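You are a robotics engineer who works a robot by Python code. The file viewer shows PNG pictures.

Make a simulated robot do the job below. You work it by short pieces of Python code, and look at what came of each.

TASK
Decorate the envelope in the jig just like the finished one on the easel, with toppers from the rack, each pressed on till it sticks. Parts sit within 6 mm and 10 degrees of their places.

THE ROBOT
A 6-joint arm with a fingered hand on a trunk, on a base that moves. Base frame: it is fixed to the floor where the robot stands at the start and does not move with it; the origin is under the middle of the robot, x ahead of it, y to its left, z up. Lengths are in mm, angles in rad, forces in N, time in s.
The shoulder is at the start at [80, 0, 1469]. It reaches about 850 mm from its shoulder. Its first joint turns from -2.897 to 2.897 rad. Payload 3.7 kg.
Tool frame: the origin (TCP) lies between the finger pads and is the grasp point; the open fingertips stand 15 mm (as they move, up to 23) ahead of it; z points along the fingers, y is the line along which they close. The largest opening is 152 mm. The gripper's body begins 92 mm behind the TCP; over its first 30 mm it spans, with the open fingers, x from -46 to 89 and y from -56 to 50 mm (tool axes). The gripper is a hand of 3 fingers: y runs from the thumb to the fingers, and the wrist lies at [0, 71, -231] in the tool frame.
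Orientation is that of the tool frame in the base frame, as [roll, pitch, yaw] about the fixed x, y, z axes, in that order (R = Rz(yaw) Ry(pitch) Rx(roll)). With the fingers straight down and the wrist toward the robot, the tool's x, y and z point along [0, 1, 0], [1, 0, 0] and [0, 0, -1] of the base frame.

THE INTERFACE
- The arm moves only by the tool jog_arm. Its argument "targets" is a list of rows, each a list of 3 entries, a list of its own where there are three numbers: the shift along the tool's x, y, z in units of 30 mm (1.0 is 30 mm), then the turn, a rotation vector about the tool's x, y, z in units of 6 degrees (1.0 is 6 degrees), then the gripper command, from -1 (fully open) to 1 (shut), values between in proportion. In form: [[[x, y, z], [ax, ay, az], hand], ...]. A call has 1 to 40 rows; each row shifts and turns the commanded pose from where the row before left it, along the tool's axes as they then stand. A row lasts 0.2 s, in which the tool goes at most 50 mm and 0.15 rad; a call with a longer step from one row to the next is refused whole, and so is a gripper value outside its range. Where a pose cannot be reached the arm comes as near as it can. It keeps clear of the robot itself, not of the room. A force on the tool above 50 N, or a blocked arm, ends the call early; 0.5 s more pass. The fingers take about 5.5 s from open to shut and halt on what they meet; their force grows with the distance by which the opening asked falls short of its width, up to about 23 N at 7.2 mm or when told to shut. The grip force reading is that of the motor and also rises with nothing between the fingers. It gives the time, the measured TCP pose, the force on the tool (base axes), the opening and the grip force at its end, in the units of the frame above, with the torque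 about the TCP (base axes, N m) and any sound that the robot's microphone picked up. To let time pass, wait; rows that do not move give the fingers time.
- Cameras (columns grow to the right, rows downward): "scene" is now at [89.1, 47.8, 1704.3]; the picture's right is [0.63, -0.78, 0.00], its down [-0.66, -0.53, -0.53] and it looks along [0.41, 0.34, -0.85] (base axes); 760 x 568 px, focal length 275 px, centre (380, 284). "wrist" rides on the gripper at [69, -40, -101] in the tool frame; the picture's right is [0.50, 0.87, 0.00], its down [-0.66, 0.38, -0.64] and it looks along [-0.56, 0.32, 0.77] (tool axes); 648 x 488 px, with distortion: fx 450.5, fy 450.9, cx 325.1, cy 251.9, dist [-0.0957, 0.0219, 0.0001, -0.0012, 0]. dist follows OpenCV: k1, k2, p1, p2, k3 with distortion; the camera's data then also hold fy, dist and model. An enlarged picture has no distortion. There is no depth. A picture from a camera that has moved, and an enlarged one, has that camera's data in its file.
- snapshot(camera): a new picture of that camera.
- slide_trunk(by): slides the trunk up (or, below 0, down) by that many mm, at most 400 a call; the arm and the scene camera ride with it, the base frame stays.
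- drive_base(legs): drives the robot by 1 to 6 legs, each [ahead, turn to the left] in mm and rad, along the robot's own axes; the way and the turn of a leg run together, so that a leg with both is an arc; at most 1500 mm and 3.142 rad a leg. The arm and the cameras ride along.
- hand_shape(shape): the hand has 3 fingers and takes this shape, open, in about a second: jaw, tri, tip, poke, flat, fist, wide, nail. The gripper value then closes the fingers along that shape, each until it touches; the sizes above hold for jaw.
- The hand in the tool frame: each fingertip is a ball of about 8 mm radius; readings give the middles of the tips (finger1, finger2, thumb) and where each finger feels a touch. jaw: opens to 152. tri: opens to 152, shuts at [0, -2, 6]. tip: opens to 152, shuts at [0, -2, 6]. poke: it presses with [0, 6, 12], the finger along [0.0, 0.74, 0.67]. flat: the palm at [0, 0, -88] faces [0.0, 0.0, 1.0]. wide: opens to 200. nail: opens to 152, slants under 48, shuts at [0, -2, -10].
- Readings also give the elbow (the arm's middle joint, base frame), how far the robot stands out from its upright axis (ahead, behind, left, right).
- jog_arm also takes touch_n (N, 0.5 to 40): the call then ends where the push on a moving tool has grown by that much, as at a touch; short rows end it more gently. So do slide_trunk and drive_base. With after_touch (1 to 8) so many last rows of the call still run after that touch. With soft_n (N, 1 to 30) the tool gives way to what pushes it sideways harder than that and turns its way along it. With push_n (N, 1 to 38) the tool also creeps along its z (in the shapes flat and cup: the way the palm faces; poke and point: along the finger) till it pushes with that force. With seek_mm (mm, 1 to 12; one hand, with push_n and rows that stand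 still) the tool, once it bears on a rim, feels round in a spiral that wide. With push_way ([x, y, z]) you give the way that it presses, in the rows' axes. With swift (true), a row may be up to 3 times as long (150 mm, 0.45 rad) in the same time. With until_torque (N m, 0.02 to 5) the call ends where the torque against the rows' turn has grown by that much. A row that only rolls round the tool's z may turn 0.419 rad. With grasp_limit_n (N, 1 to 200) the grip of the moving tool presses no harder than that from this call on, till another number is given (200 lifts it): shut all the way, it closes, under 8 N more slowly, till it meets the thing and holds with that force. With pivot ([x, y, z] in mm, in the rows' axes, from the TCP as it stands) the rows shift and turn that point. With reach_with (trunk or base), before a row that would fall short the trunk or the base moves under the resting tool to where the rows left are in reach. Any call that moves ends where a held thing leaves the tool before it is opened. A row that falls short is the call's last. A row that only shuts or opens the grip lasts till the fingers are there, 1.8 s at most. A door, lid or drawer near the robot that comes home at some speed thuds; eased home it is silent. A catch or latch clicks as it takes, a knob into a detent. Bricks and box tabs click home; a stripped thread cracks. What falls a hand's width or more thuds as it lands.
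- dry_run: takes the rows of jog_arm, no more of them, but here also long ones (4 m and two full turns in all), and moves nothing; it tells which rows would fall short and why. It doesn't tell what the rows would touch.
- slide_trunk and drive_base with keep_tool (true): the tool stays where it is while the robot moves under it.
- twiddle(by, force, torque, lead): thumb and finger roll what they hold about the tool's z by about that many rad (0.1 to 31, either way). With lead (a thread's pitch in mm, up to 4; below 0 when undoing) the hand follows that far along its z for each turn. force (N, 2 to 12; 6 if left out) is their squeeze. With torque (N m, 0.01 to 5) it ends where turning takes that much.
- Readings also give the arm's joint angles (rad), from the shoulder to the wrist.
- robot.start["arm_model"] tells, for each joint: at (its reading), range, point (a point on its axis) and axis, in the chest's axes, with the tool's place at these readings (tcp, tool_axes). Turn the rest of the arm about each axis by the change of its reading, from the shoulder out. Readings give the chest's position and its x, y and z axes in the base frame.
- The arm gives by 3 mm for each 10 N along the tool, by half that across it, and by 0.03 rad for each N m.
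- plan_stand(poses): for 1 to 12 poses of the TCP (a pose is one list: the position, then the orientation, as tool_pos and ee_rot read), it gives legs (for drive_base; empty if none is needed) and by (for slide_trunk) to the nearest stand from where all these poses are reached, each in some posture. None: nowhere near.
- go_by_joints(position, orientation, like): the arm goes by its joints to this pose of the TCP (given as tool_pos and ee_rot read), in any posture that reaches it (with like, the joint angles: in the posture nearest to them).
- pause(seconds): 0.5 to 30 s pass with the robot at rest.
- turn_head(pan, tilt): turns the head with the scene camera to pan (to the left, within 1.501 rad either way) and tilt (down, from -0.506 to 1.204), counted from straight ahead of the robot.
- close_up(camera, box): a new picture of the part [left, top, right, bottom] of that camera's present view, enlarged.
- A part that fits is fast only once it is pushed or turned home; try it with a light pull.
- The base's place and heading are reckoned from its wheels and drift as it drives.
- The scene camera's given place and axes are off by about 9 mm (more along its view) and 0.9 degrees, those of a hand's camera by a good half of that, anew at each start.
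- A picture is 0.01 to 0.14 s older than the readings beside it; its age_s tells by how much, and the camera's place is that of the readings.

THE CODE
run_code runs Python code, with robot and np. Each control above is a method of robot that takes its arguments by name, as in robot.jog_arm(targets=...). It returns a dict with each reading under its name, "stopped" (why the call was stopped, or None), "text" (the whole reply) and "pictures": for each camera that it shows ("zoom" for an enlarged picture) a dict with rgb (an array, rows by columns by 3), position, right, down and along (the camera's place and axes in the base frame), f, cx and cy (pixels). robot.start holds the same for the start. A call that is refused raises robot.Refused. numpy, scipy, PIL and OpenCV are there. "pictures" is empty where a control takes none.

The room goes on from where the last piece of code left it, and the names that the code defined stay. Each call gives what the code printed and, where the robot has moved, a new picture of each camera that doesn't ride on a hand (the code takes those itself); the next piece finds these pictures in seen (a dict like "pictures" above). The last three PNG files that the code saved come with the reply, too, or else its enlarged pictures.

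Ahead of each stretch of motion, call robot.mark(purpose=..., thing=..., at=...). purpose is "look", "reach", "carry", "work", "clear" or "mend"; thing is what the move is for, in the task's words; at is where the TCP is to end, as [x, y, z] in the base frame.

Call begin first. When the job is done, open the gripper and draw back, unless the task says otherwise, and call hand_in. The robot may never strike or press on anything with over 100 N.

Request:
begin()

```text
The code runs in /workdir/runs/start0.
t: 0.0
tool_pos: [327.9, 30.9, 798.2]
ee_rot: [-3.142, 0.001, 1.571]
wrist_force: [0.1, 1.1, 0.1]
wrist_torque: [0.01, 0.01, -0.01]
grip_width: 152.0
finger_force: 0.1
shape: jaw
fingertips: [[73.4, 41.9, 6.5], [-73.6, 41.9, 6.7], [0.1, -85.3, 5.9]]
joint angles: [-0.094, 0.127, 0.0, 1.164, 0.066, -1.986, 0.099]
elbow: [156.9, 5.8, 1135.5]
trunk travel left (down, up): [-829.0, 11.0]
robot x, y, heading: [2.0, -2.8, -0.002]
stands out: [452.0, 268.0, 304.0, 304.0]
chest position: [-0.1, -0.3, 1470.0]
chest axes: [[1.0, 0.0, 0.0], [0.0, 1.0, 0.0], [0.0, 0.0, 1.0]]
head pan, tilt: [0.681, 1.009]
at 0 s; pictures: scene
```

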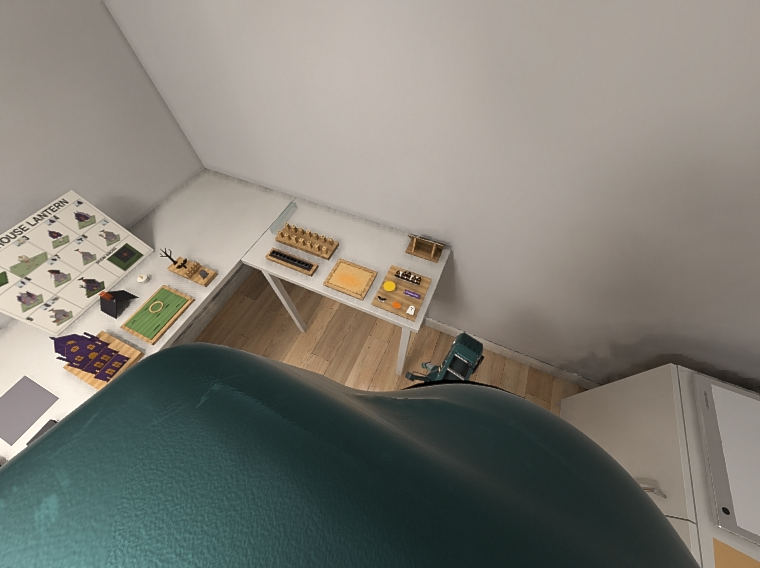

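```python
import json
print({k:(v if k!='pictures' else None) for k,v in robot.start.items()})
from PIL import Image
r=robot.close_up(camera='scene',box=[240,190,470,350])
print(r['text'])
p=r['pictures']['zoom']; print({k:v for k,v in p.items() if k!='rgb'}, p['rgb'].shape)
Image.fromarray(p['rgb']).save('a.png')
r=robot.close_up(camera='scene',box=[350,220,470,330])
Image.fromarray(r['pictures']['zoom']['rgb']).save('b.png')
r=robot.snapshot(camera='wrist')
Image.fromarray(r['pictures']['wrist']['rgb']).save('c.png')
```

```text
{'stopped': None, 'text': 't: 0.0\ntool_pos: [327.9, 30.9, 798.2]\nee_rot: [-3.142, 0.001, 1.571]\nwrist_force: [0.1, 1.1, 0.1]\nwrist_torque: [0.01, 0.01, -0.01]\ngrip_width: 152.0\nfinger_force: 0.1\nshape: jaw\nfingertips: [[73.4, 41.9, 6.5], [-73.6, 41.9, 6.7], [0.1, -85.3, 5.9]]\njoint angles: [-0.094, 0.127, 0.0, 1.164, 0.066, -1.986, 0.099]\nelbow: [156.9, 5.8, 1135.5]\ntrunk travel left (down, up): [-829.0, 11.0]\nrobot x, y, heading: [2.0, -2.8, -0.002]\nstands out: [452.0, 268.0, 304.0, 304.0]\nchest position: [-0.1, -0.3, 1470.0]\nchest axes: [[1.0, 0.0, 0.0], [0.0, 1.0, 0.0], [0.0, 0.0, 1.0]]\nhead pan, tilt: [0.681, 1.009]', 't': 0.0, 'tool_pos': [327.9, 30.9, 798.2], 'ee_rot': [-3.142, 0.001, 1.571], 'wrist_force': [0.1, 1.1, 0.1], 'wrist_torque': [0.01, 0.01, -0.01], 'grip_width': 152.0, 'finger_force': 0.1, 'shape': 'jaw', 'fingertips': [[73.4, 41.9, 6.5], [-73.6, 41.9, 6.7], [0.1, -85.3, 5.9]], 'joint angles': [-0.094, 0.127, 0.0, 1.164, 0.066, -1.986, 0.099], 'elbow': [156.9, 5.8, 1135.5], 'trunk travel left (down, up)': [-829.0, 11.0], 'robot x, y, heading': [2.0, -2.8, -0.002], 'stands out': [452.0, 268.0, 304.0, 304.0], 'chest position': [-0.1, -0.3, 1470.0], 'chest axes': [[1.0, 0.0, 0.0], [0.0, 1.0, 0.0], [0.0, 0.0, 1.0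]], 'head pan, tilt': [0.681, 1.009], 'pictures': None, 'arm_model': {'at': [-0.0946, 0.12723, 0.0, 1.16326, 0.06685, -1.98549, 0.09983], 'range': [[-2.86234, 2.86234], [-1.15192, 2.16421], [0.0, 0.0], [0.03491, 2.56563], [-2.86234, 2.86234], [-2.00713, 0.95993], [-3.00197, 3.00197]], 'point': [[80.0, 0.0, 98.3], [80.0, 0.0, 0.1], [92.9, 1.2, -101.5], [157.7, 7.4, -334.0], [228.2, 14.0, -390.9], [398.4, 30.2, -440.1], [353.4, 30.2, -493.7]], 'axis': [[0.0, 0.0, -1.0], [0.0945, -0.9955, 0.0], [0.0, 0.0, 0.0], [0.0945, -0.9955, 0.0], [0.9567, 0.0908, -0.2766], [0.0759, -0.9951, -0.0642], [-0.6427, 0.0004, -0.7662]], 'slides': [False, False, False, False, False, False, False], 'tcp': [327.8, 30.3, -670.7], 'tool_axes': [[0.0005, 1.0, 0.0002], [1.0, -0.0005, 0.0002], [0.0002, 0.0002, -1.0]]}}
3.30 times; it has an f, cx and cy of its own
{'position': array([  89.1,   47.8, 1704.3]), 'right': array([ 0.6288, -0.7776,  0.    ]), 'down': array([-0.6577, -0.5319, -0.5333]), 'along': array([ 0.4147,  0.3354, -0.8459]), 'f': 908.6, 'cx': 462.6, 'cy': 330.3, 'age_s': 0.035} (568, 760, 3)
at 0 s; pictures: a.png, b.png, c.png
```

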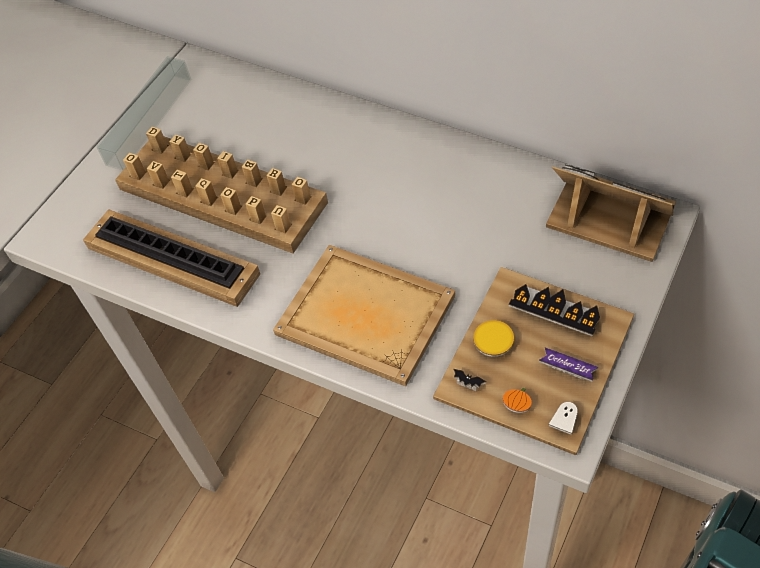

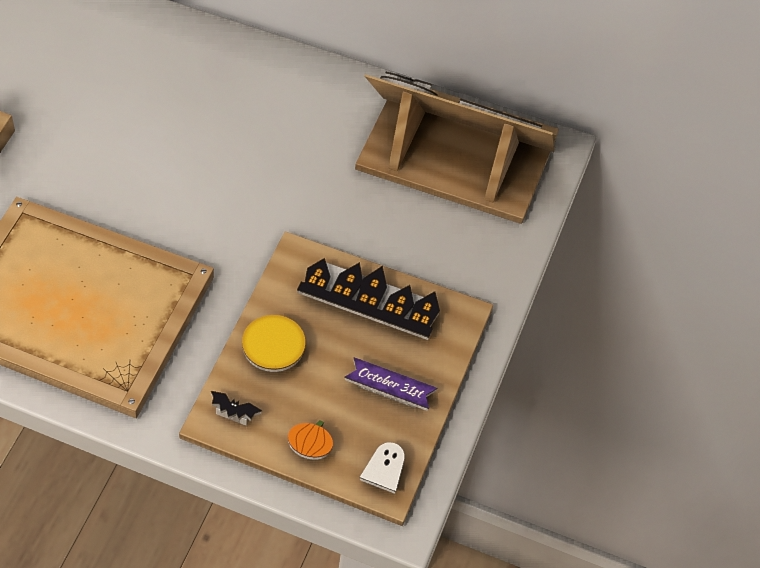

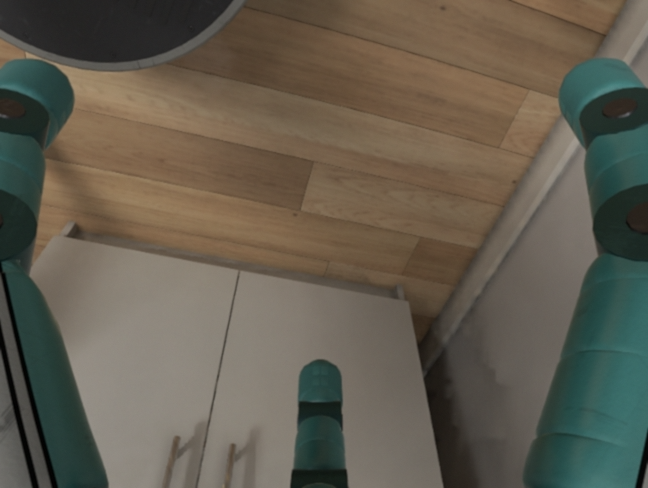

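```python
import cv2
from scipy.spatial.transform import Rotation as Rot
def ray(p,u,v):
    d=np.array(p['along'])+np.array(p['right'])*(u-p['cx'])/p['f']+np.array(p['down'])*(v-p['cy'])/p.get('fy',p['f'])
    return d/np.linalg.norm(d)
def onz(p,u,v,z):
    d=ray(p,u,v); o=np.array(p['position']); return o+d*(z-o[2])/d[2]
def proj(p,X):
    d=np.array(X,float)-np.array(p['position']); z=d@np.array(p['along'])
    return np.stack([p['cx']+p['f']*(d@np.array(p['right']))/z,p['cy']+p.get('fy',p['f'])*(d@np.array(p['down']))/z],-1)
S0=robot.start['pictures']['scene']
Z0=p
np.set_printoptions(precision=1,suppress=True)
print('legs floor',onz(S0,400,375,0),onz(S0,303,332,0),'wall floor',onz(S0,430,326,0),onz(S0,580,388,0))
for z in (700,750,800,850,900):
    print(z,[onz(Z0,u,v,z) for u,v in [(588,484),(700,205),(5,250),(186,44)]])
r=robot.close_up(camera='scene',box=[395,220,460,270])
Image.fromarray(r['pictures']['zoom']['rgb']).save('a.png')
r=robot.close_up(camera='scene',box=[0,150,300,450])
Image.fromarray(r['pictures']['zoom']['rgb']).save('b.png')
r=robot.close_up(camera='scene',box=[360,240,620,430])
Image.fromarray(r['pictures']['zoom']['rgb']).save('c.png')
```

```text
legs floor [493.8 219.2   0. ] [313.9 883.2   0. ] wall floor [876.7 255.1   0. ] [1103.1 -653.8    0. ]
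700 [array([507.8, 196. , 700. ]), array([959.9, 315.1, 700. ]), array([ 285.4, 1021. ,  700. ]), array([ 726.9, 1143.8,  700. ])]
750 [array([486.9, 188.6, 750. ]), array([916.6, 301.8, 750. ]), array([275.6, 972.5, 750. ]), array([ 695.2, 1089.2,  750. ])]
800 [array([466.1, 181.2, 800. ]), array([873.2, 288.5, 800. ]), array([265.9, 924.1, 800. ]), array([ 663.4, 1034.6,  800. ])]
850 [array([445.2, 173.8, 850. ]), array([829.8, 275.2, 850. ]), array([256.1, 875.6, 850. ]), array([631.7, 980.1, 850. ])]
900 [array([424.4, 166.5, 900. ]), array([786.5, 261.9, 900. ]), array([246.3, 827.2, 900. ]), array([599.9, 925.5, 900. ])]
at 0 s; pictures: a.png, b.png, c.png
```

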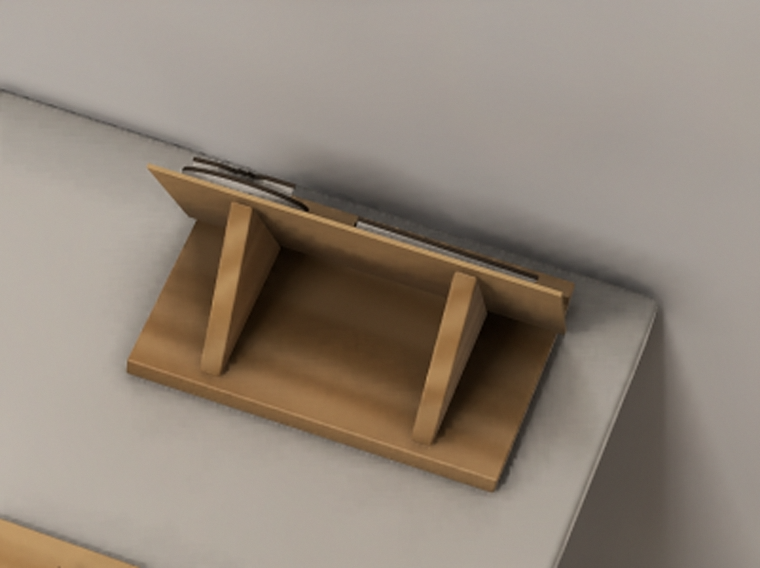

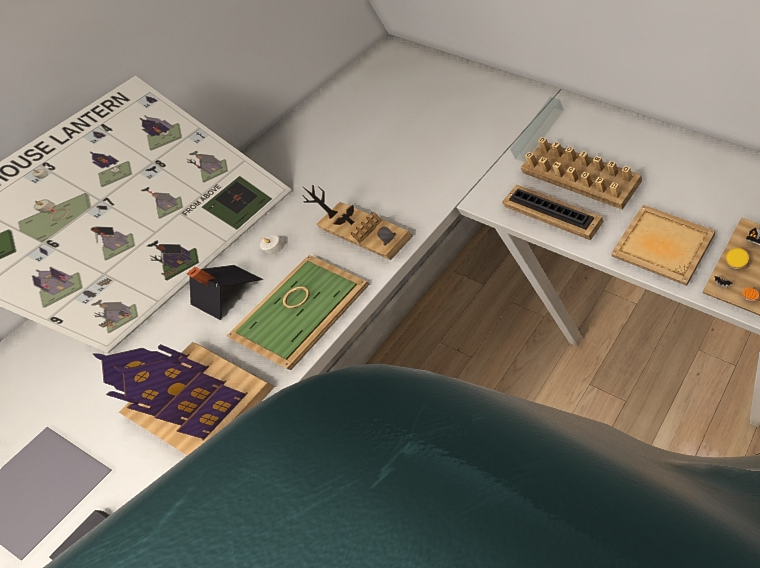

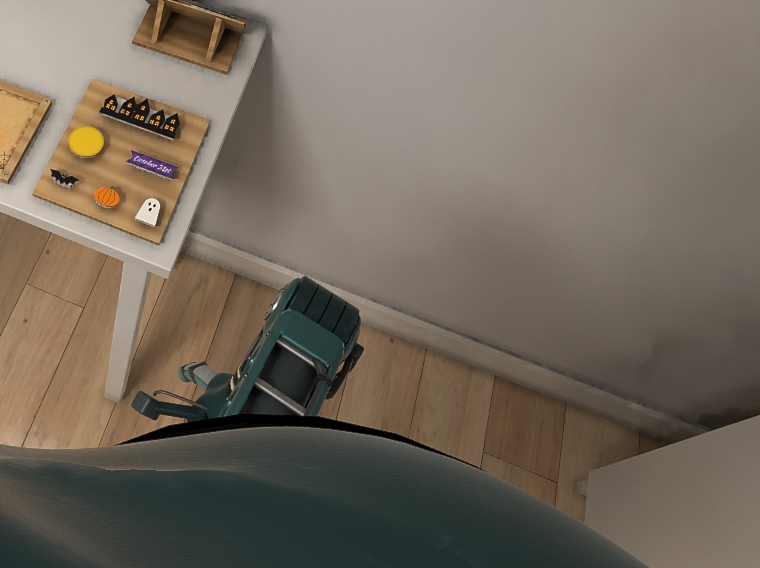

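```python
def zoom(cam,box,name=None):
    q=robot.close_up(camera=cam,box=[float(b) for b in box])['pictures']['zoom']
    if name: Image.fromarray(q['rgb']).save(name)
    return q
ZE0=zoom('scene',[395,220,460,270])
ZR0=zoom('scene',[362,260,442,322],'a.png')
ZJ0=zoom('scene',[316,252,384,304],'b.png')
for q in (ZE0,ZR0,ZJ0): print({k:v for k,v in q.items() if k!='rgb'})
zt=790
c=[onz(Z0,u,v,zt) for u,v in [(588,484),(700,205),(5,250),(186,44)]]
for i,j in ((0,1),(2,3),(0,2),(1,3)):
    d=c[j]-c[i]; print(np.degrees(np.arctan2(d[1],d[0])),np.linalg.norm(d))
th=np.radians(15.0)
def T(X):
    X=np.array(X,float); return np.array([X[0]*np.cos(th)+X[1]*np.sin(th),-X[0]*np.sin(th)+X[1]*np.cos(th),X[2]])
def B(X):
    X=np.array(X,float); return np.array([X[0]*np.cos(th)-X[1]*np.sin(th),X[0]*np.sin(th)+X[1]*np.cos(th),X[2]])
print('table',[T(x) for x in c])
print('easel base',[T(onz(ZE0,u,v,zt+8)) for u,v in [(128,359),(497,479),(560,330)]])
for h in (90,110,130):print('easel top',h,[T(onz(ZE0,u,v,zt+h)) for u,v in [(149,167),(562,293)]])
print('rack',[T(onz(Z0,u,v,zt+5)) for u,v in [(433,398),(577,452),(634,315),(501,268)]])
print('jig',[T(onz(Z0,u,v,zt+8)) for u,v in [(275,332),(407,382),(456,289),(330,245)]])
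```

```text
{'position': array([  89.1,   47.8, 1704.3]), 'right': array([ 0.6, -0.8,  0. ]), 'down': array([-0.7, -0.5, -0.5]), 'along': array([ 0.4,  0.3, -0.8]), 'f': 3123.6, 'cx': -159.6, 'cy': 727.0, 'age_s': 0.035}
{'position': array([  89.1,   47.8, 1704.3]), 'right': array([ 0.6, -0.8,  0. ]), 'down': array([-0.7, -0.5, -0.5]), 'along': array([ 0.4,  0.3, -0.8]), 'f': 2519.0, 'cx': 178.5, 'cy': 219.9, 'age_s': 0.035}
{'position': array([  89.1,   47.8, 1704.3]), 'right': array([ 0.6, -0.8,  0. ]), 'down': array([-0.7, -0.5, -0.5]), 'along': array([ 0.4,  0.3, -0.8]), 'f': 3003.4, 'cx': 707.7, 'cy': 349.5, 'age_s': 0.035}
14.76312771009928 425.69056678271744
15.537555790007438 417.20908629850976
105.08178472078595 777.8959031755704
105.70241281088916 783.628130127285
table [array([501.5,  54.8, 790. ]), array([927.2,  53. , 790. ]), array([500.4, 832.6, 790. ]), array([917.6, 836.6, 790. ])]
easel base [array([811.2, 223.3, 798. ]), array([813.6,  81.6, 798. ]), array([889.5,  81.1, 798. ])]
easel top 90 [array([830.2, 229.6, 880. ]), array([833.9,  80. , 880. ])]
easel top 110 [array([812.5, 224.6, 900. ]), array([816. ,  78.6, 900. ])]
easel top 130 [array([794.7, 219.6, 920. ]), array([798.2,  77.2, 920. ])]
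rack [array([526.1, 249.8, 795. ]), array([529.6,  78.2, 795. ]), array([725.3,  77.5, 795. ]), array([724.8, 249.6, 795. ])]
jig [array([528.7, 456.2, 798. ]), array([531.3, 284.8, 798. ]), array([671.5, 286.6, 798. ]), array([668.6, 458.4, 798. ])]
at 0 s; pictures: a.png, b.png
```

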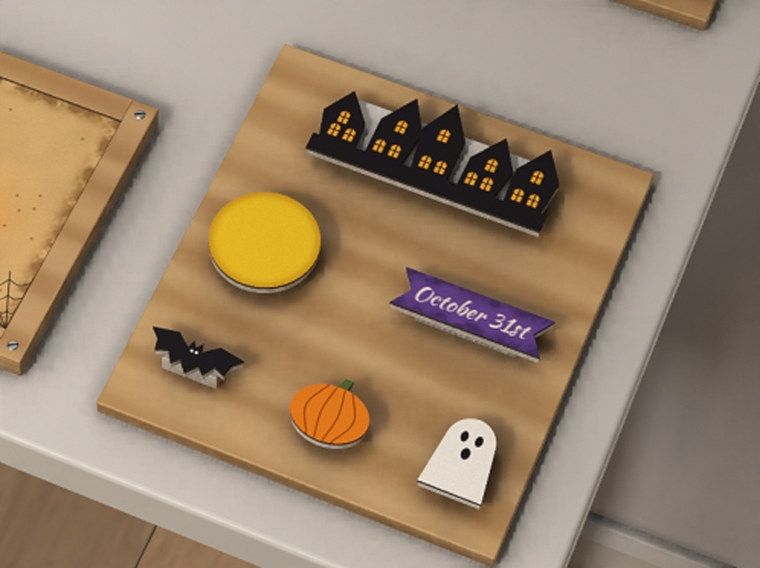

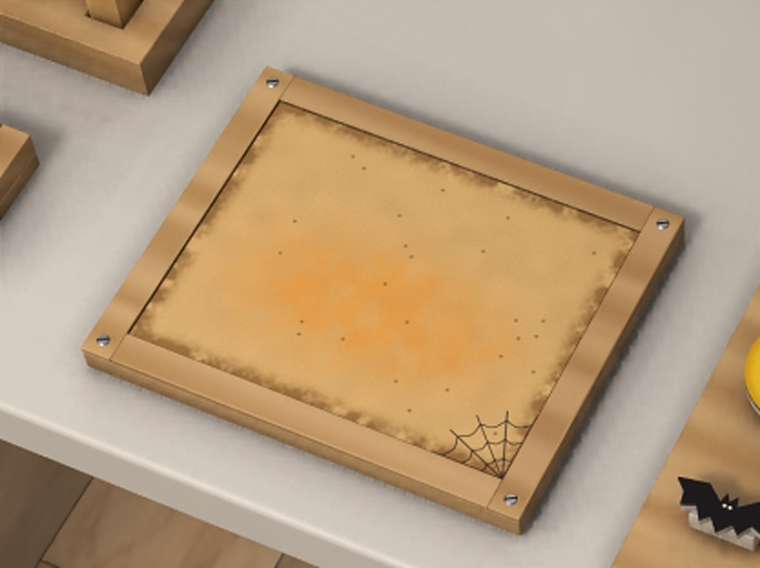

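```python
from scipy.optimize import least_squares
AM=robot.start['arm_model']
q0=np.array(AM['at']); PT=np.array(AM['point']); AX=np.array(AM['axis']); RG=np.array(AM['range'])
def fk(q,pts=False):
    R=np.eye(3); t=np.zeros(3); P=[]
    for i in range(7):
        P.append(R@PT[i]+t)
        if i==2: continue
        Ri=Rot.from_rotvec(AX[i]/np.linalg.norm(AX[i])*(q[i]-q0[i])).as_matrix()
        t=t+R@(PT[i]-Ri@PT[i]); R=R@Ri
    out=(R@np.array(AM['tcp'])+t, R@np.array(AM['tool_axes']).T)
    return out+(np.array(P),) if pts else out
IDX=[0,1,3,4,5,6]
def ik(p,R,qs):
    def f(x):
        q=np.zeros(7); q[IDX]=x; pp,RR=fk(q)
        return np.r_[pp-p,300*Rot.from_matrix(RR@R.T).as_rotvec()]
    s=least_squares(f,np.clip(np.array(qs)[IDX],RG[IDX,0]+1e-4,RG[IDX,1]-1e-4),bounds=(RG[IDX,0],RG[IDX,1]),max_nfev=60)
    q=np.zeros(7); q[IDX]=s.x; return q,np.linalg.norm(s.fun)
Rz=lambda a:Rot.from_euler('z',a).as_matrix()
RN=np.array([[0,1,0],[1,0,0],[0,0,-1.]]).T
def RT(yaw,tilt=0):   # tool orientation in base frame: yaw (deg) from the nominal, in table axes; tilt: fingers toward the wall
    return Rz(th)@Rot.from_euler('y',-np.radians(tilt)).as_matrix()@Rz(np.radians(yaw))@RN
CAM=np.array([69,-40,-101.])
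Rl=RT(-120,25); pl=B([845,150,965])
print('cam',T(pl+Rl@CAM),'tips',[T(pl+Rl@np.array(t)) for t in robot.start['fingertips']],'wrist',T(pl+Rl@np.array([0,71,-231])))
poses={'look':(pl,Rl),'houses':(B([690,165,810]),RT(-120)),'ghost':(B([560,105,810]),RT(-120)),'bat':(B([555,225,810]),RT(-120)),'jigFL':(B([640,420,810]),RT(-120)),'jigNR':(B([560,320,810]),RT(-120)),'up':(B([555,225,900]),RT(-120))}
np.set_printoptions(precision=2,suppress=True)
for (a,b,hd,zc) in [(160,200,0,1400),(160,200,0,1350),(170,170,45,1350),(190,230,20,1400)]:
    print(a,b,hd,zc)
    Rc=Rz(th+np.radians(hd)); c=B([a,b,zc])
    for k,(p_,R_) in poses.items():
        q,e=ik(Rc.T@(p_-c),Rc.T@R_,[0,0.3,0,1.0,0.6,-1.0,1.6]); 
        q2,e2=ik(Rc.T@(p_-c),Rc.T@R_,[0,0.3,0,1.0,-0.6,-1.0,1.6]); 
        if e2<e: q,e=q2,e2
        print('  ',k,q,round(e,1),'elbow',T(c+Rc@fk(q,True)[2][3]))
```

```text
cam [ 874.6  150.1 1090.2] tips [array([886.4,  77. , 977.1]), array([771.1, 150.5, 923.1]), array([886.2, 223.8, 977.7])] wrist [ 715.2   88.5 1159.4]
160 200 0 1400
   look [ 0.23  0.61  0.    1.16  0.82 -1.21  1.65] 0.0 elbow [ 459.04  148.85 1141.02]
   houses [ 0.23  0.41  0.    1.06  0.69 -1.31  1.74] 0.0 elbow [ 404.38  161.93 1101.36]
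   ghost [ 0.5   0.08  0.    1.54  0.7  -1.6   1.62] 0.0 elbow [ 294.    170.42 1062.57]
   bat [ 0.13 -0.05  0.    1.69  0.65 -1.38  1.92] 0.0 elbow [ 258.37  197.65 1057.5 ]
   jigFL [-0.41  0.31  0.    1.22  0.47 -0.99  2.35] 0.0 elbow [ 366.17  255.01 1085.82]
   jigNR [-0.2  -0.02  0.    1.66  0.54 -1.19  2.21] 0.0 elbow [ 266.68  205.55 1058.09]
   up [ 0.13 -0.02  0.    2.    0.64 -1.65  2.13] 0.0 elbow [ 267.88  196.43 1058.16]
160 200 0 1350
   look [ 0.23  0.64  0.    1.3   0.78 -1.33  1.78] 0.0 elbow [ 465.63  147.31 1097.06]
   houses [ 0.23  0.39  0.    1.29  0.67 -1.47  1.87] 0.0 elbow [ 397.57  163.51 1047.52]
   ghost [ 0.5   0.08  0.    1.73  0.71 -1.74  1.74] 0.0 elbow [ 294.5   170.15 1012.68]
   bat [ 0.13 -0.04  0.    1.87  0.64 -1.53  2.04] 0.0 elbow [ 259.88  197.46 1007.59]
   jigFL [-0.41  0.3   0.    1.43  0.43 -1.17  2.45] 0.0 elbow [ 362.67  253.49 1034.18]
   jigNR [-0.2  -0.02  0.    1.85  0.51 -1.35  2.31] 0.0 elbow [ 268.07  205.83 1008.2 ]
   up [ 0.13  0.04  0.    2.14  0.66 -1.81  2.25] 0.0 elbow [ 286.63  194.01 1010.24]
170 170 45 1350
   look [ 1.06  0.71  0.    1.17  0.81 -1.32  1.7 ] 0.0 elbow [ 465.3   159.38 1113.01]
   houses [ 1.06  0.46  0.    1.18  0.68 -1.46  1.8 ] 0.0 elbow [ 401.51  176.47 1059.24]
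   ghost [ 1.34  0.15  0.    1.64  0.71 -1.75  1.69] 0.0 elbow [ 300.41  181.36 1018.11]
   bat [ 1.    0.01  0.    1.82  0.66 -1.57  1.97] 0.0 elbow [ 263.35  218.73 1009.07]
   jigFL [ 0.45  0.31  0.    1.42  0.47 -1.2   2.38] 0.0 elbow [ 355.49  271.72 1035.37]
   jigNR [ 0.68  0.01  0.    1.82  0.56 -1.39  2.22] 0.0 elbow [ 264.06  230.66 1009.08]
   up [ 1.    0.08  0.    2.08  0.69 -1.84  2.19] 0.0 elbow [ 288.57  213.34 1012.91]
190 230 20 1400
   look [ 0.71  0.59  0.    1.21  0.86 -1.32  1.58] 0.0 elbow [ 469.28  181.04 1135.09]
   houses [ 0.72  0.39  0.    1.1   0.7  -1.41  1.63] 0.0 elbow [ 414.72  198.47 1096.98]
   ghost [ 1.04  0.11  0.    1.5   0.69 -1.71  1.47] 0.0 elbow [ 321.68  210.92 1064.89]
   bat [ 0.7  -0.08  0.    1.72  0.69 -1.52  1.75] 0.0 elbow [ 272.34  254.76 1057.09]
   jigFL [ 0.06  0.17  0.    1.43  0.52 -1.1   2.27] 0.0 elbow [ 353.22  283.72 1069.54]
   jigNR [ 0.34 -0.11  0.    1.76  0.61 -1.3   2.04] 0.0 elbow [ 261.16  257.36 1057.03]
   up [ 0.7  -0.05  0.    2.04  0.7  -1.78  1.97] 0.0 elbow [ 281.56  251.37 1057.45]
at 0 s; pictures: none, as the robot has not moved
```

```python
from scipy.spatial.transform import Slerp
LAST=robot.start
def pose(r=None):
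    r=r or LAST
    return np.array(r['tool_pos'],float),Rot.from_euler('xyz',r['ee_rot']).as_matrix()
GR=-1.0
def rows_for(path,grips,start=None):
    p,R=start or pose(); rows=[]
    for (p1,R1),g in zip(path,grips):
        rows.append([list(map(float,R.T@(p1-p)/30)),list(map(float,Rot.from_matrix(R.T@R1).as_rotvec()/np.radians(6))),float(g)])
        p,R=p1,R1
    return rows
def path_via(pts,R1=None,v=35,w=0.13,start=None,rnd=25):
    p0,R0=start or pose(); R1=R0 if R1 is None else R1
    P=[p0]+[np.array(x,float) for x in pts]
    # rounded corners
    Q=[P[0]]
    for i in range(1,len(P)-1):
        a,b,c=P[i-1],P[i],P[i+1]; d=min(rnd,0.5*np.linalg.norm(b-a),0.5*np.linalg.norm(c-b))
        s=b+(a-b)/np.linalg.norm(a-b)*d; e=b+(c-b)/np.linalg.norm(c-b)*d
        Q+=[(1-t)**2*s+2*t*(1-t)*b+t*t*e for t in np.linspace(0,1,9)]
    Q.append(P[-1]); Q=np.array(Q); s=np.r_[0,np.cumsum(np.linalg.norm(np.diff(Q,axis=0),axis=1)+1e-9)]
    rv=Rot.from_matrix(R0.T@R1).as_rotvec(); need=max(s[-1]/v,np.linalg.norm(rv)/w,1e-6)
    n=1
    while True:
        wt=np.minimum(1,np.minimum(np.arange(1,n+1),np.arange(n,0,-1))/2.5)
        if wt.sum()>=need: break
        n+=1
    u=np.cumsum(wt)/wt.sum()
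    return [(np.array([np.interp(x*s[-1],s,Q[:,k]) for k in range(3)]),R0@Rot.from_rotvec(rv*x).as_matrix()) for x in u]
def show(r):
    global LAST
    LAST=r
    print('t',r['t'],'stopped',r['stopped'],'T',T(r['tool_pos']),'rot',r['ee_rot'],'F',r['wrist_force'],'w',r['grip_width'],'ff',r['finger_force'],'tips',r['fingertips'])
    ex={k:v for k,v in r.items() if k not in robot.start}
    if ex: print('  ',ex)
    return r
def go(pts,R1=None,g=None,v=35,w=0.13,dry=False,rnd=25,**kw):
    global GR
    pa=path_via(pts,R1,v,w,rnd=rnd); gg=GR if g is None else g
    rows=rows_for(pa,[gg]*len(pa))
    if dry: print(len(rows),robot.dry_run(targets=rows)['text']); return
    GR=gg
    return show(robot.jog_arm(targets=rows,**kw))
Rtr=Rz(np.radians(-120))@RN
print(ik(np.array([340,-150,1010-1470.]),Rtr,[0,0.3,0,1.0,0.6,-1.0,1.6]))
go([[340,-150,1010]],Rtr,dry=True)
go([[330,-70,860],[340,-150,1010]],Rtr,dry=True,rnd=60)
```

```text
(array([ 0.72,  0.05,  0.  ,  2.02,  0.78, -2.01,  1.77]), np.float64(27.19545200989521))
18 would fall short: row 2, 3, 4, 5, 6, 7, 8, 9, 10, 11, 12, 13, 14, 15, 16, 17 (row 2: joint 5 at its end (1 is at the shoulder); short by 12.0 mm and 0.087 rad; no clear posture reaches the last pose from here; it does with the base -100.0 mm ahead and 0.0 to the left; it does with the tool turned by [-0.14, -0.227, 0.0] rad about the base axes; with reach_with the robot looks for a place from which the rows are in reach)
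fingertips at the last pose, as now bent (base frame): [[382.0, -224.0, 1004.0], [256.0, -150.0, 1004.0], [382.0, -78.0, 1004.0]]
18 would fall short: row 2, 3, 4, 5, 6, 7, 8, 9, 10, 11, 12, 13, 14, 15, 16, 17, 18 (row 2: joint 5 at its end (1 is at the shoulder); short by 8.0 mm and 0.052 rad; no clear posture reaches the last pose from here; it does with the base -100.0 mm ahead and 0.0 to the left; it does with the tool turned by [-0.14, -0.227, 0.0] rad about the base axes; with reach_with the robot looks for a place from which the rows are in reach)
fingertips at the last pose, as now bent (base frame): [[382.0, -224.0, 1004.0], [256.0, -151.0, 1004.0], [382.0, -78.0, 1004.0]]
at 0 s; pictures: scene
```

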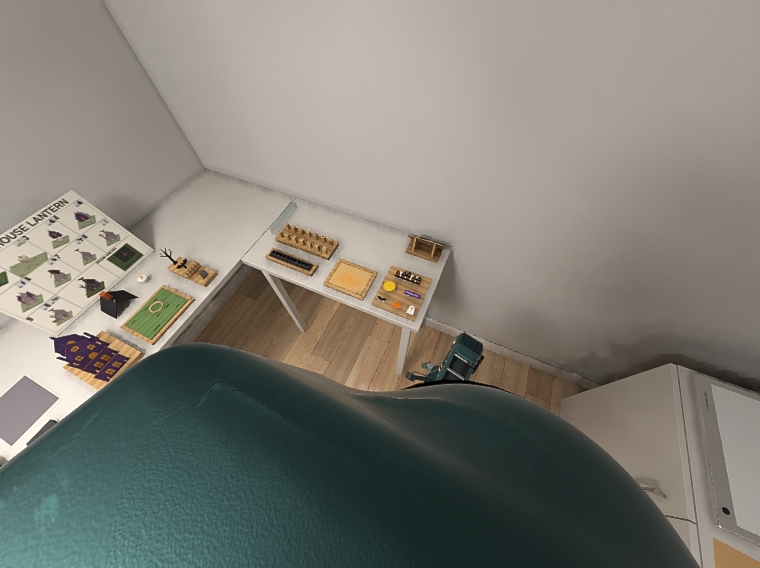

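```python
Rtr=Rz(np.radians(-12))@Rot.from_euler('y',-np.radians(20)).as_matrix()@Rz(np.radians(-112))@RN
q1,e=ik(np.array([410,-170,1020-1470.]),Rtr,[0,0.3,0,1.0,0.6,-1.0,1.6]); print(q1,e)
n=19; wt=np.minimum(1,np.minimum(np.arange(1,n+1),np.arange(n,0,-1))/2.5); u=np.cumsum(wt)/wt.sum()
pa=[]
for x in u:
    pp,RR=fk(q0+(q1-q0)*x); pa.append((pp+[0,0,1469],Rot.from_matrix(RR).as_matrix()))
print(np.array([T(a) for a,b in pa])[::3])
rows=rows_for(pa,[-1]*n)
print(max(np.linalg.norm(r[1]) for r in rows)*np.radians(6))
print(robot.dry_run(targets=rows)['text'])
```

```text
[ 0.78  0.06  0.    2.01  0.91 -1.8   1.61] 4.577844411712563e-13
[[ 330.07  -60.32  801.2 ]
 [ 362.17  -98.18  825.86]
 [ 381.82 -143.38  859.07]
 [ 387.06 -187.48  897.27]
 [ 380.67 -225.81  939.21]
 [ 366.08 -255.33  984.23]
 [ 352.03 -270.32 1019.  ]]
0.13939209747725606
every row is in reach
fingertips at the last pose, as now bent (base frame): [[446.0, -246.0, 1031.0], [333.0, -166.0, 985.0], [457.0, -101.0, 1024.0]]
at 0 s; pictures: scene
```

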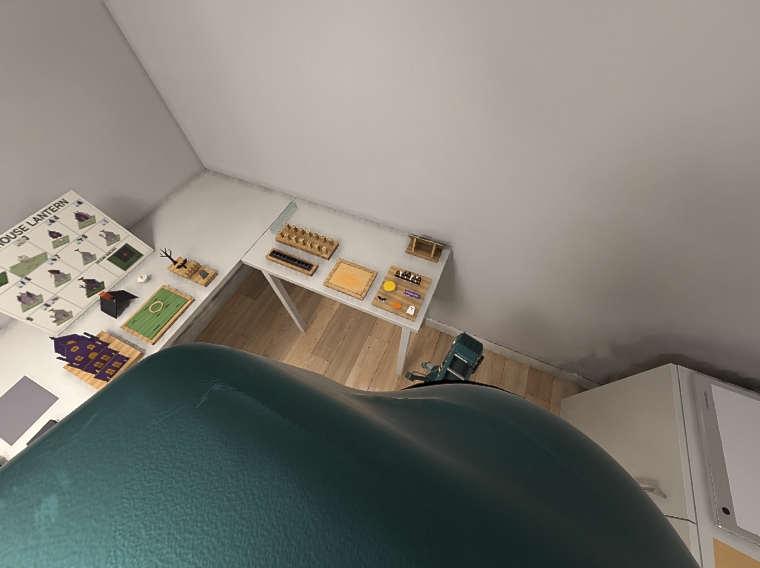

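```python
robot.mark(purpose='reach',thing='toppers on the rack',at=[543,177,1020])
r=show(robot.jog_arm(targets=rows))
print(r['joint angles'],r['chest position'])
if r['stopped'] is None and r['tool_pos'][2]>990:
    r=show(robot.drive_base(legs=[[0,1.157],[256,0],[0,-0.895]]))
    print(r['text'])
    r=show(robot.turn_head(pan=0.12,tilt=1.0))
```

```text
t 4.2 stopped None T [ 351.17 -271.23 1018.5 ] rot [-2.997, -0.323, -0.619] F [-0.1, -0.6, 0.4] w 152.0 ff 0.1 tips [[73.4, 41.9, 6.5], [-73.6, 41.9, 6.7], [0.1, -85.3, 5.9]]
   {"joints allow a turn about the tool's z of": [1.396, -0.175]}
[0.789, 0.063, 0.0, 2.011, 0.913, -1.806, 1.609] [-0.3, -0.4, 1470.0]
t 11.3 stopped None T [ 572.12   12.86 1019.9 ] rot [-3.002, -0.324, -0.377] F [0.1, -0.3, -0.3] w 152.0 ff 0.0 tips [[73.4, 41.9, 6.5], [-73.6, 41.9, 6.7], [0.1, -85.3, 5.9]]
t: 11.3
tool_pos: [549.3, 160.5, 1019.9]
ee_rot: [-3.002, -0.324, -0.377]
wrist_force: [0.1, -0.3, -0.3]
wrist_torque: [0.04, 0.0, -0.02]
grip_width: 152.0
finger_force: 0.0
shape: jaw
fingertips: [[73.4, 41.9, 6.5], [-73.6, 41.9, 6.7], [0.1, -85.3, 5.9]]
joint angles: [0.784, 0.061, 0.0, 2.014, 0.911, -1.806, 1.611]
elbow: [235.6, 216.2, 1130.7]
trunk travel left (down, up): [-829.0, 11.0]
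robot x, y, heading: [111.4, 226.8, 0.236]
stands out: [472.0, 268.0, 304.0, 304.0]
chest position: [111.0, 229.5, 1468.7]
chest axes: [[0.9718, 0.236, -0.0001], [-0.236, 0.9718, -0.0001], [0.0001, 0.0001, 1.0]]
head pan, tilt: [0.681, 1.009]
t 12.6 stopped None T [ 572.32   13.22 1020.  ] rot [-3.002, -0.324, -0.375] F [-0.1, 0.3, 0.2] w 152.0 ff 0.0 tips [[73.4, 41.9, 6.5], [-73.6, 41.9, 6.7], [0.1, -85.3, 5.9]]
at 13 s; pictures: scene
```

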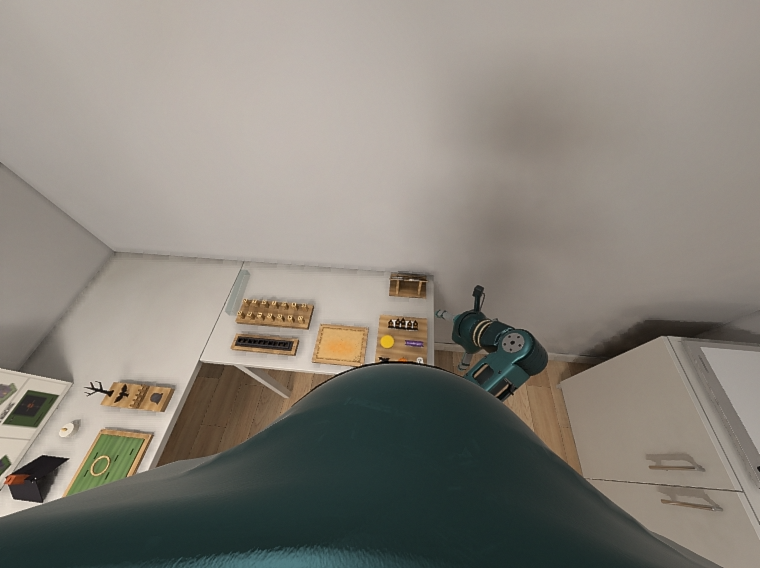

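```python
S1=seen['scene']; print({k:v for k,v in S1.items() if k!='rgb'})
ZE1=zoom('scene',[378,260,442,308],'a.png')
ZR1=zoom('scene',[364,308,444,368],'b.png')
ZJ1=zoom('scene',[303,316,379,373],'c.png')
W1=robot.snapshot(camera='wrist')['pictures']['wrist']
```

```text
{'position': array([ 212.5,  262.7, 1705. ]), 'right': array([ 0.35, -0.94,  0.  ]), 'down': array([-0.79, -0.3 , -0.54]), 'along': array([ 0.51,  0.19, -0.84]), 'f': 275.0, 'cx': 380.0, 'cy': 284.0, 'age_s': 0.031}
at 13 s; pictures: a.png, b.png, c.png
```

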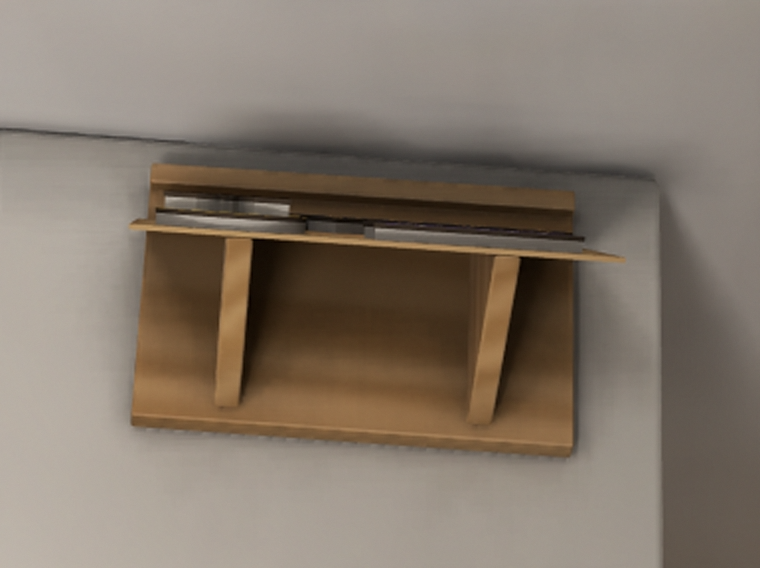

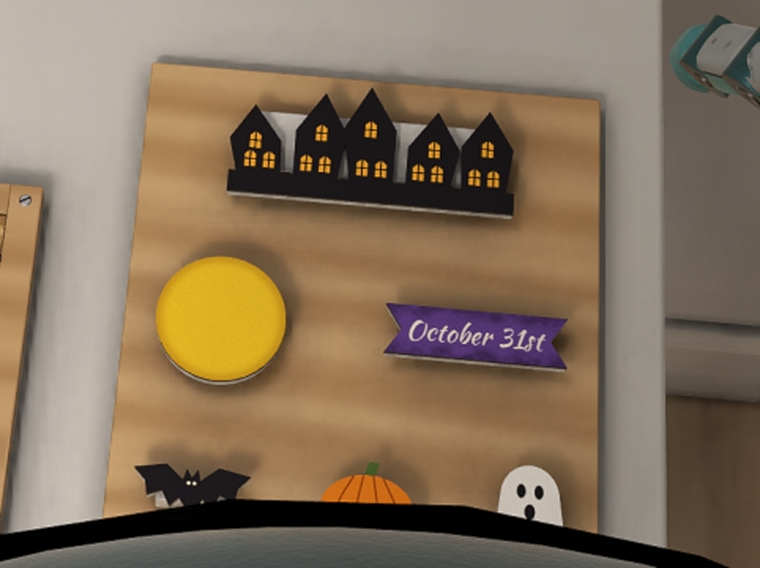

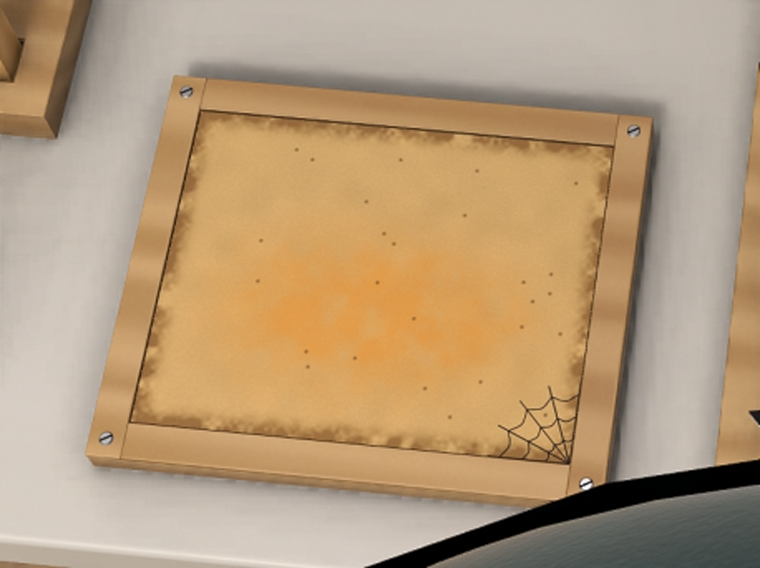

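```python
def tri(obs):
    A=np.zeros((3,3)); b=np.zeros(3); L=[]
    for p,u,v in obs:
        d=ray(p,u,v); o=np.array(p['position']); M=np.eye(3)-np.outer(d,d); A+=M; b+=M@o; L.append((M,o))
    X=np.linalg.solve(A,b); return X,max(np.linalg.norm(M@(X-o)) for M,o in L)
for k,o in {'scr FL':[(ZJ0,272,82),(ZJ1,186,92)],'scr FR':[(ZJ0,662,224),(ZJ1,633,131)],'scr NL':[(ZJ0,103,341),(ZJ1,106,438)],'scr NR':[(ZJ0,511,499),(ZJ1,586,484)],
 'rack FL':[(ZR0,286,44),(ZR1,153,64)],'rack FR':[(ZR0,654,174),(ZR1,600,100)],'roof':[(ZR0,458,104),(ZR1,372,88)],
 'table FR':[(ZE0,656,300),(ZE1,659,181)],'eTL':[(ZE0,149,167),(ZE1,132,224)],'eTR':[(ZE0,562,293),(ZE1,624,259)],'ebL':[(ZE0,128,359),(ZE1,132,414)],'ebR':[(ZE0,497,479),(ZE1,572,445)]}.items():
    X,e=tri(o); print(k,T(X),round(e,1))
print({k:v for k,v in W1.items() if k!='rgb'})
Image.fromarray(W1['rgb']).save('a.png')
zoom('scene',[425,275,555,385],'b.png');
```

```text
scr FL [646.05 439.53 826.97] 1.5
scr FR [646.47 283.04 827.22] 1.4
scr NL [524.81 440.65 823.97] 1.7
scr NR [524.43 283.13 826.56] 1.5
rack FL [706.73 241.63 825.26] 1.1
rack FR [707.51  75.13 825.47] 1.6
roof [697.28 160.22 840.08] 1.3
table FR [897.68  50.78 822.33] 1.5
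eTL [802.05 220.07 913.98] 1.9
eTR [802.72  76.79 916.37] 1.2
ebL [790.   216.27 826.53] 1.3
ebR [792.16  79.04 826.62] 1.1
{'position': array([ 588.7,  172.1, 1141.4]), 'right': array([ 0.16, -0.99,  0.04]), 'down': array([-0.93, -0.14,  0.34]), 'along': array([-0.33, -0.1 , -0.94]), 'f': 450.5, 'cx': 325.1, 'cy': 251.9, 'fy': 450.9, 'dist': array([-0.1 ,  0.02,  0.  , -0.  ,  0.  ]), 'model': 'radial', 'age_s': 0.024}
at 13 s; pictures: a.png, b.png
```

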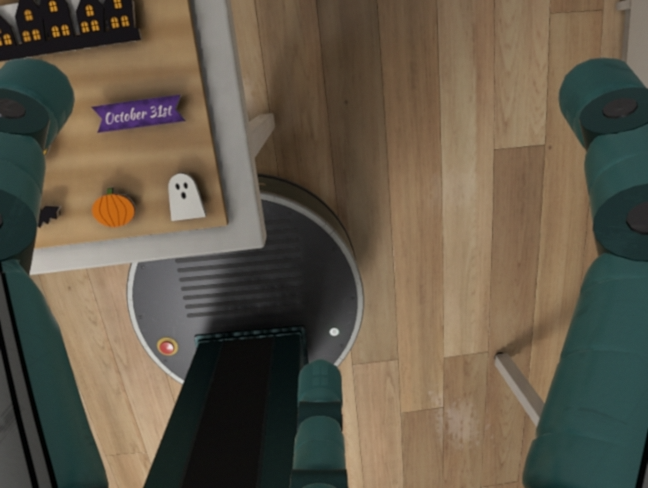

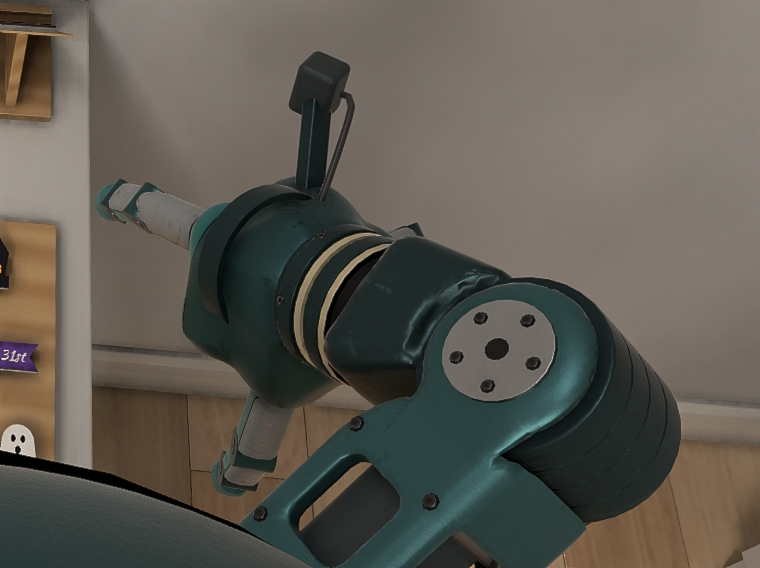

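```python
def ray(p,u,v):
    x=(u-p['cx'])/p['f']; y=(v-p['cy'])/p.get('fy',p['f'])
    if p.get('dist') is not None:
        x,y=cv2.undistortPoints(np.array([[[x,y]]],float),np.eye(3),np.array(p['dist'],float))[0,0]
    d=np.array(p['along'])+np.array(p['right'])*x+np.array(p['down'])*y
    return d/np.linalg.norm(d)
R_W1=LAST
WZ1=zoom('wrist',[20,0,300,260],'a.png'); print({k:v for k,v in WZ1.items() if k!='rgb'},WZ1['rgb'].shape)
for k,o in {'ban TL':[(W1,92,107),(ZR1,386,303)],'ban BR':[(W1,185,121),(ZR1,567,369)],'mouth':[(W1,183.5,195),(ZR1,529,512)],'hs BR':[(W1,140,40),(ZR1,514,215)]}.items():
    X,e=tri(o); print(k,T(X),round(e,1))
p_,R_=pose()
for t in LAST['fingertips']: print(proj(ZR1,p_+R_@np.array(t)))
```

```text
{'position': array([ 588.7,  172.1, 1141.4]), 'right': array([ 0.16, -0.99,  0.04]), 'down': array([-0.93, -0.14,  0.34]), 'along': array([-0.33, -0.1 , -0.94]), 'f': 790.7, 'cx': 632.0, 'cy': 472.7, 'age_s': 0.024} (488, 648, 3)
ban TL [617.48 150.59 838.24] 0.8
ban BR [599.99  89.43 841.46] 3.2
mouth [551.08 101.25 835.15] 3.5
hs BR [651.68 107.86 846.76] 1.4
[1194.03  150.13]
[878.77 567.6 ]
[668.09  68.71]
at 13 s; pictures: a.png
```

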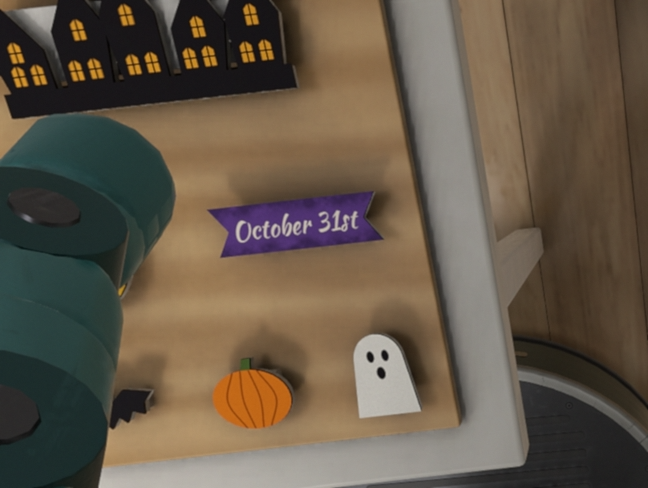

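```python
def ikb(p,R,dz=0):
    c=np.array(LAST['chest position'])+[0,0,dz]; Rc=np.array(LAST['chest axes']).T
    return ik(Rc.T@(p-c),Rc.T@R,LAST['joint angles'])
Rl=RT(-120,22); pl=B([802,148,960])
for k,(p_,R_) in {'look':(pl,Rl),'houses':(B([675,160,835]),RT(-120)),'jig':(B([625,415,830]),RT(-120)),'bat':(B([545,220,900]),RT(-120))}.items(): print(k,ikb(p_,R_))
print('cam',T(pl+Rl@CAM),'tips',[T(pl+Rl@np.array(t)) for t in LAST['fingertips']])
go([pl],Rl,dry=True)
```

```text
look (array([ 0.21,  0.47,  0.  ,  1.16,  0.83, -1.16,  1.57]), np.float64(2.159618690483736e-13))
houses (array([ 0.21,  0.38,  0.  ,  0.94,  0.72, -1.19,  1.63]), np.float64(4.979378378068066e-13))
jig (array([-0.47,  0.29,  0.  ,  1.06,  0.52, -0.82,  2.28]), np.float64(1.566213440907419e-13))
bat (array([ 0.1 , -0.1 ,  0.  ,  1.82,  0.64, -1.44,  1.98]), np.float64(3.4537678387258547e-13))
cam [ 838.11  148.14 1083.52] tips [array([843.95,  75.01, 969.94]), array([725.99, 148.51, 922.06]), array([843.83, 221.82, 970.54])]
10 every row is in reach
fingertips at the last pose, as now bent (base frame): [[795.0, 290.0, 969.0], [663.0, 330.0, 922.0], [757.0, 431.0, 969.0]]
at 13 s; pictures: scene
```

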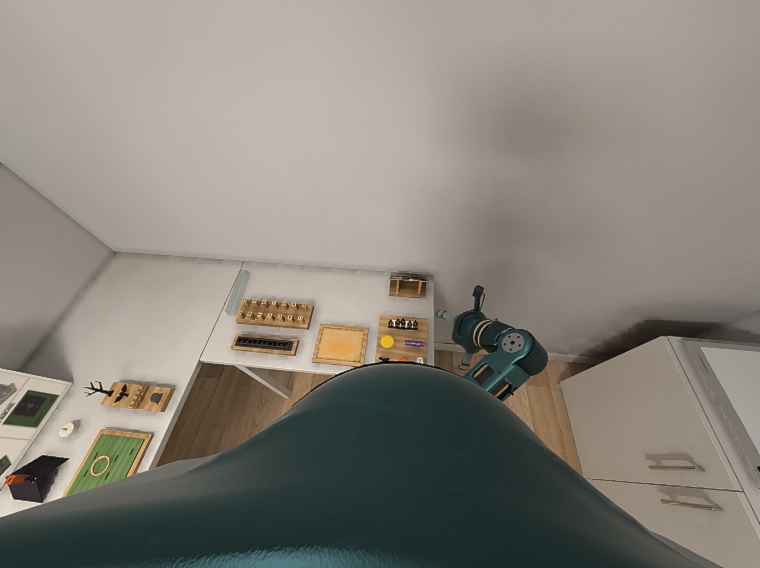

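```python
VIEWS={}
def wshot(name,save=None):
    W=robot.snapshot(camera='wrist')['pictures']['wrist']; VIEWS[name]={'r':LAST,'W':W,'tiles':[]}
    for y in (0,122,244):
        for x in (0,162,324):
            VIEWS[name]['tiles'].append(zoom('wrist',[x,y,x+324,y+244]))
    if save: Image.fromarray(W['rgb']).save(save)
    return W
wshot('v1')
robot.mark(purpose='look',thing='finished envelope on the easel',at=list(map(float,pl)))
go([B([705,115,980])],RT(-121,21))
wshot('v2','a.png')
go([pl],Rl,v=25)
wshot('v3','b.png')
```

```text
t 14.5 stopped None T [705.13 114.4  979.1 ] rot [-2.948, -0.309, -0.312] F [0.0, 0.0, -0.6] w 152.0 ff 0.0 tips [[73.4, 41.9, 6.5], [-73.6, 41.9, 6.7], [0.1, -85.3, 5.9]]
   {"joints allow a turn about the tool's z of": [1.047, -1.047]}
t 16.2 stopped None T [802.36 147.67 959.7 ] rot [-2.947, -0.33, -0.295] F [-0.1, -0.5, -0.4] w 152.0 ff 0.1 tips [[73.4, 41.9, 6.5], [-73.6, 41.9, 6.7], [0.1, -85.3, 5.9]]
   {"joints allow a turn about the tool's z of": [1.047, -5.061]}
at 16 s; pictures: scene, a.png, b.png
```

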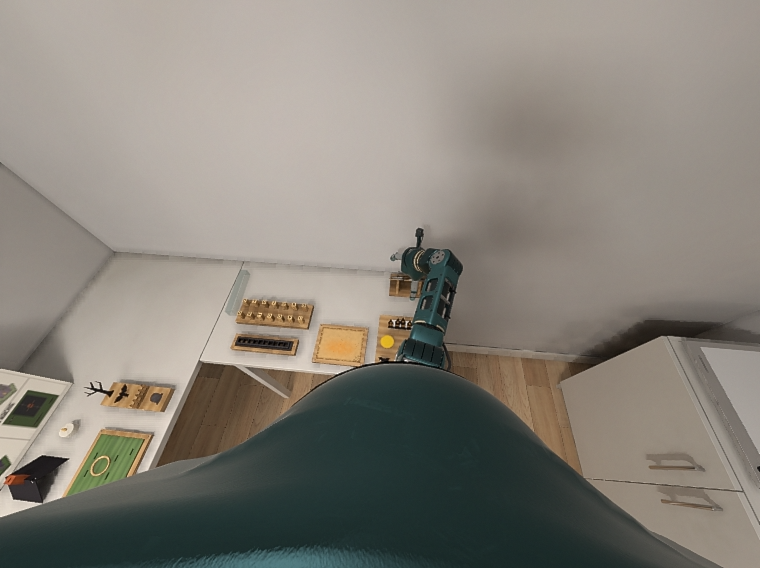

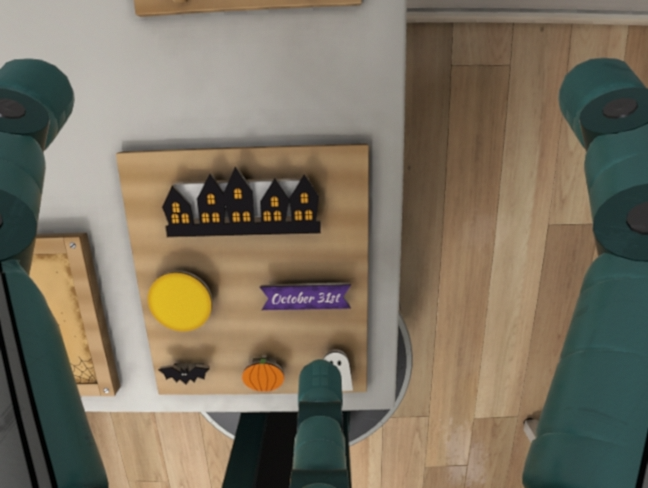

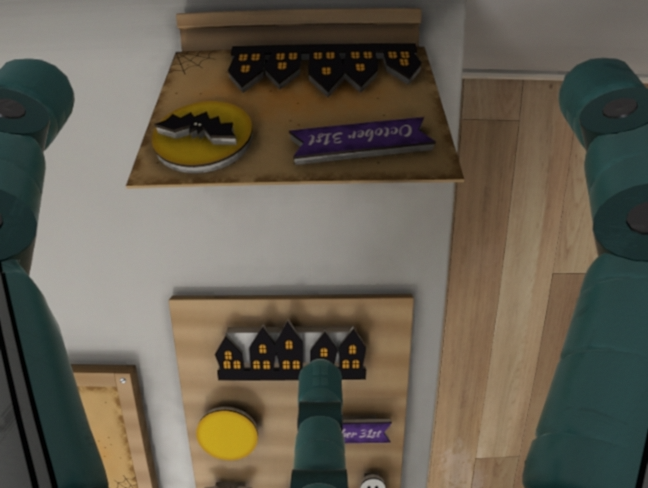

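```python
M0=zoom('wrist',[115,0,475,250])
M1=zoom('wrist',[120,60,280,195])
M2=zoom('wrist',[280,70,470,200])
M3=zoom('wrist',[165,0,315,110])
M4=zoom('wrist',[295,0,445,110])
V3R=zoom('wrist',[160,285,420,480])
for q in (M0,M1,M2,M3,M4): print(q['f'],q['cx'],q['cy'])
def up(im,s=2,g=1.0): return Image.fromarray(cv2.resize(np.clip(im*g,0,255).astype(np.uint8),None,fx=s,fy=s,interpolation=cv2.INTER_CUBIC))
up(M0['rgb'],2,1.5).save('a.png'); up(M1['rgb'],2,1.5).save('b.png'); up(M2['rgb'],2,1.5).save('c.png')
```

```text
775.0 378.7 468.6
1550.3 766.9 683.7
1499.7 152.0 640.8
1845.7 685.6 1073.9
1861.1 130.1 1079.1
at 16 s; pictures: a.png, b.png, c.png
```

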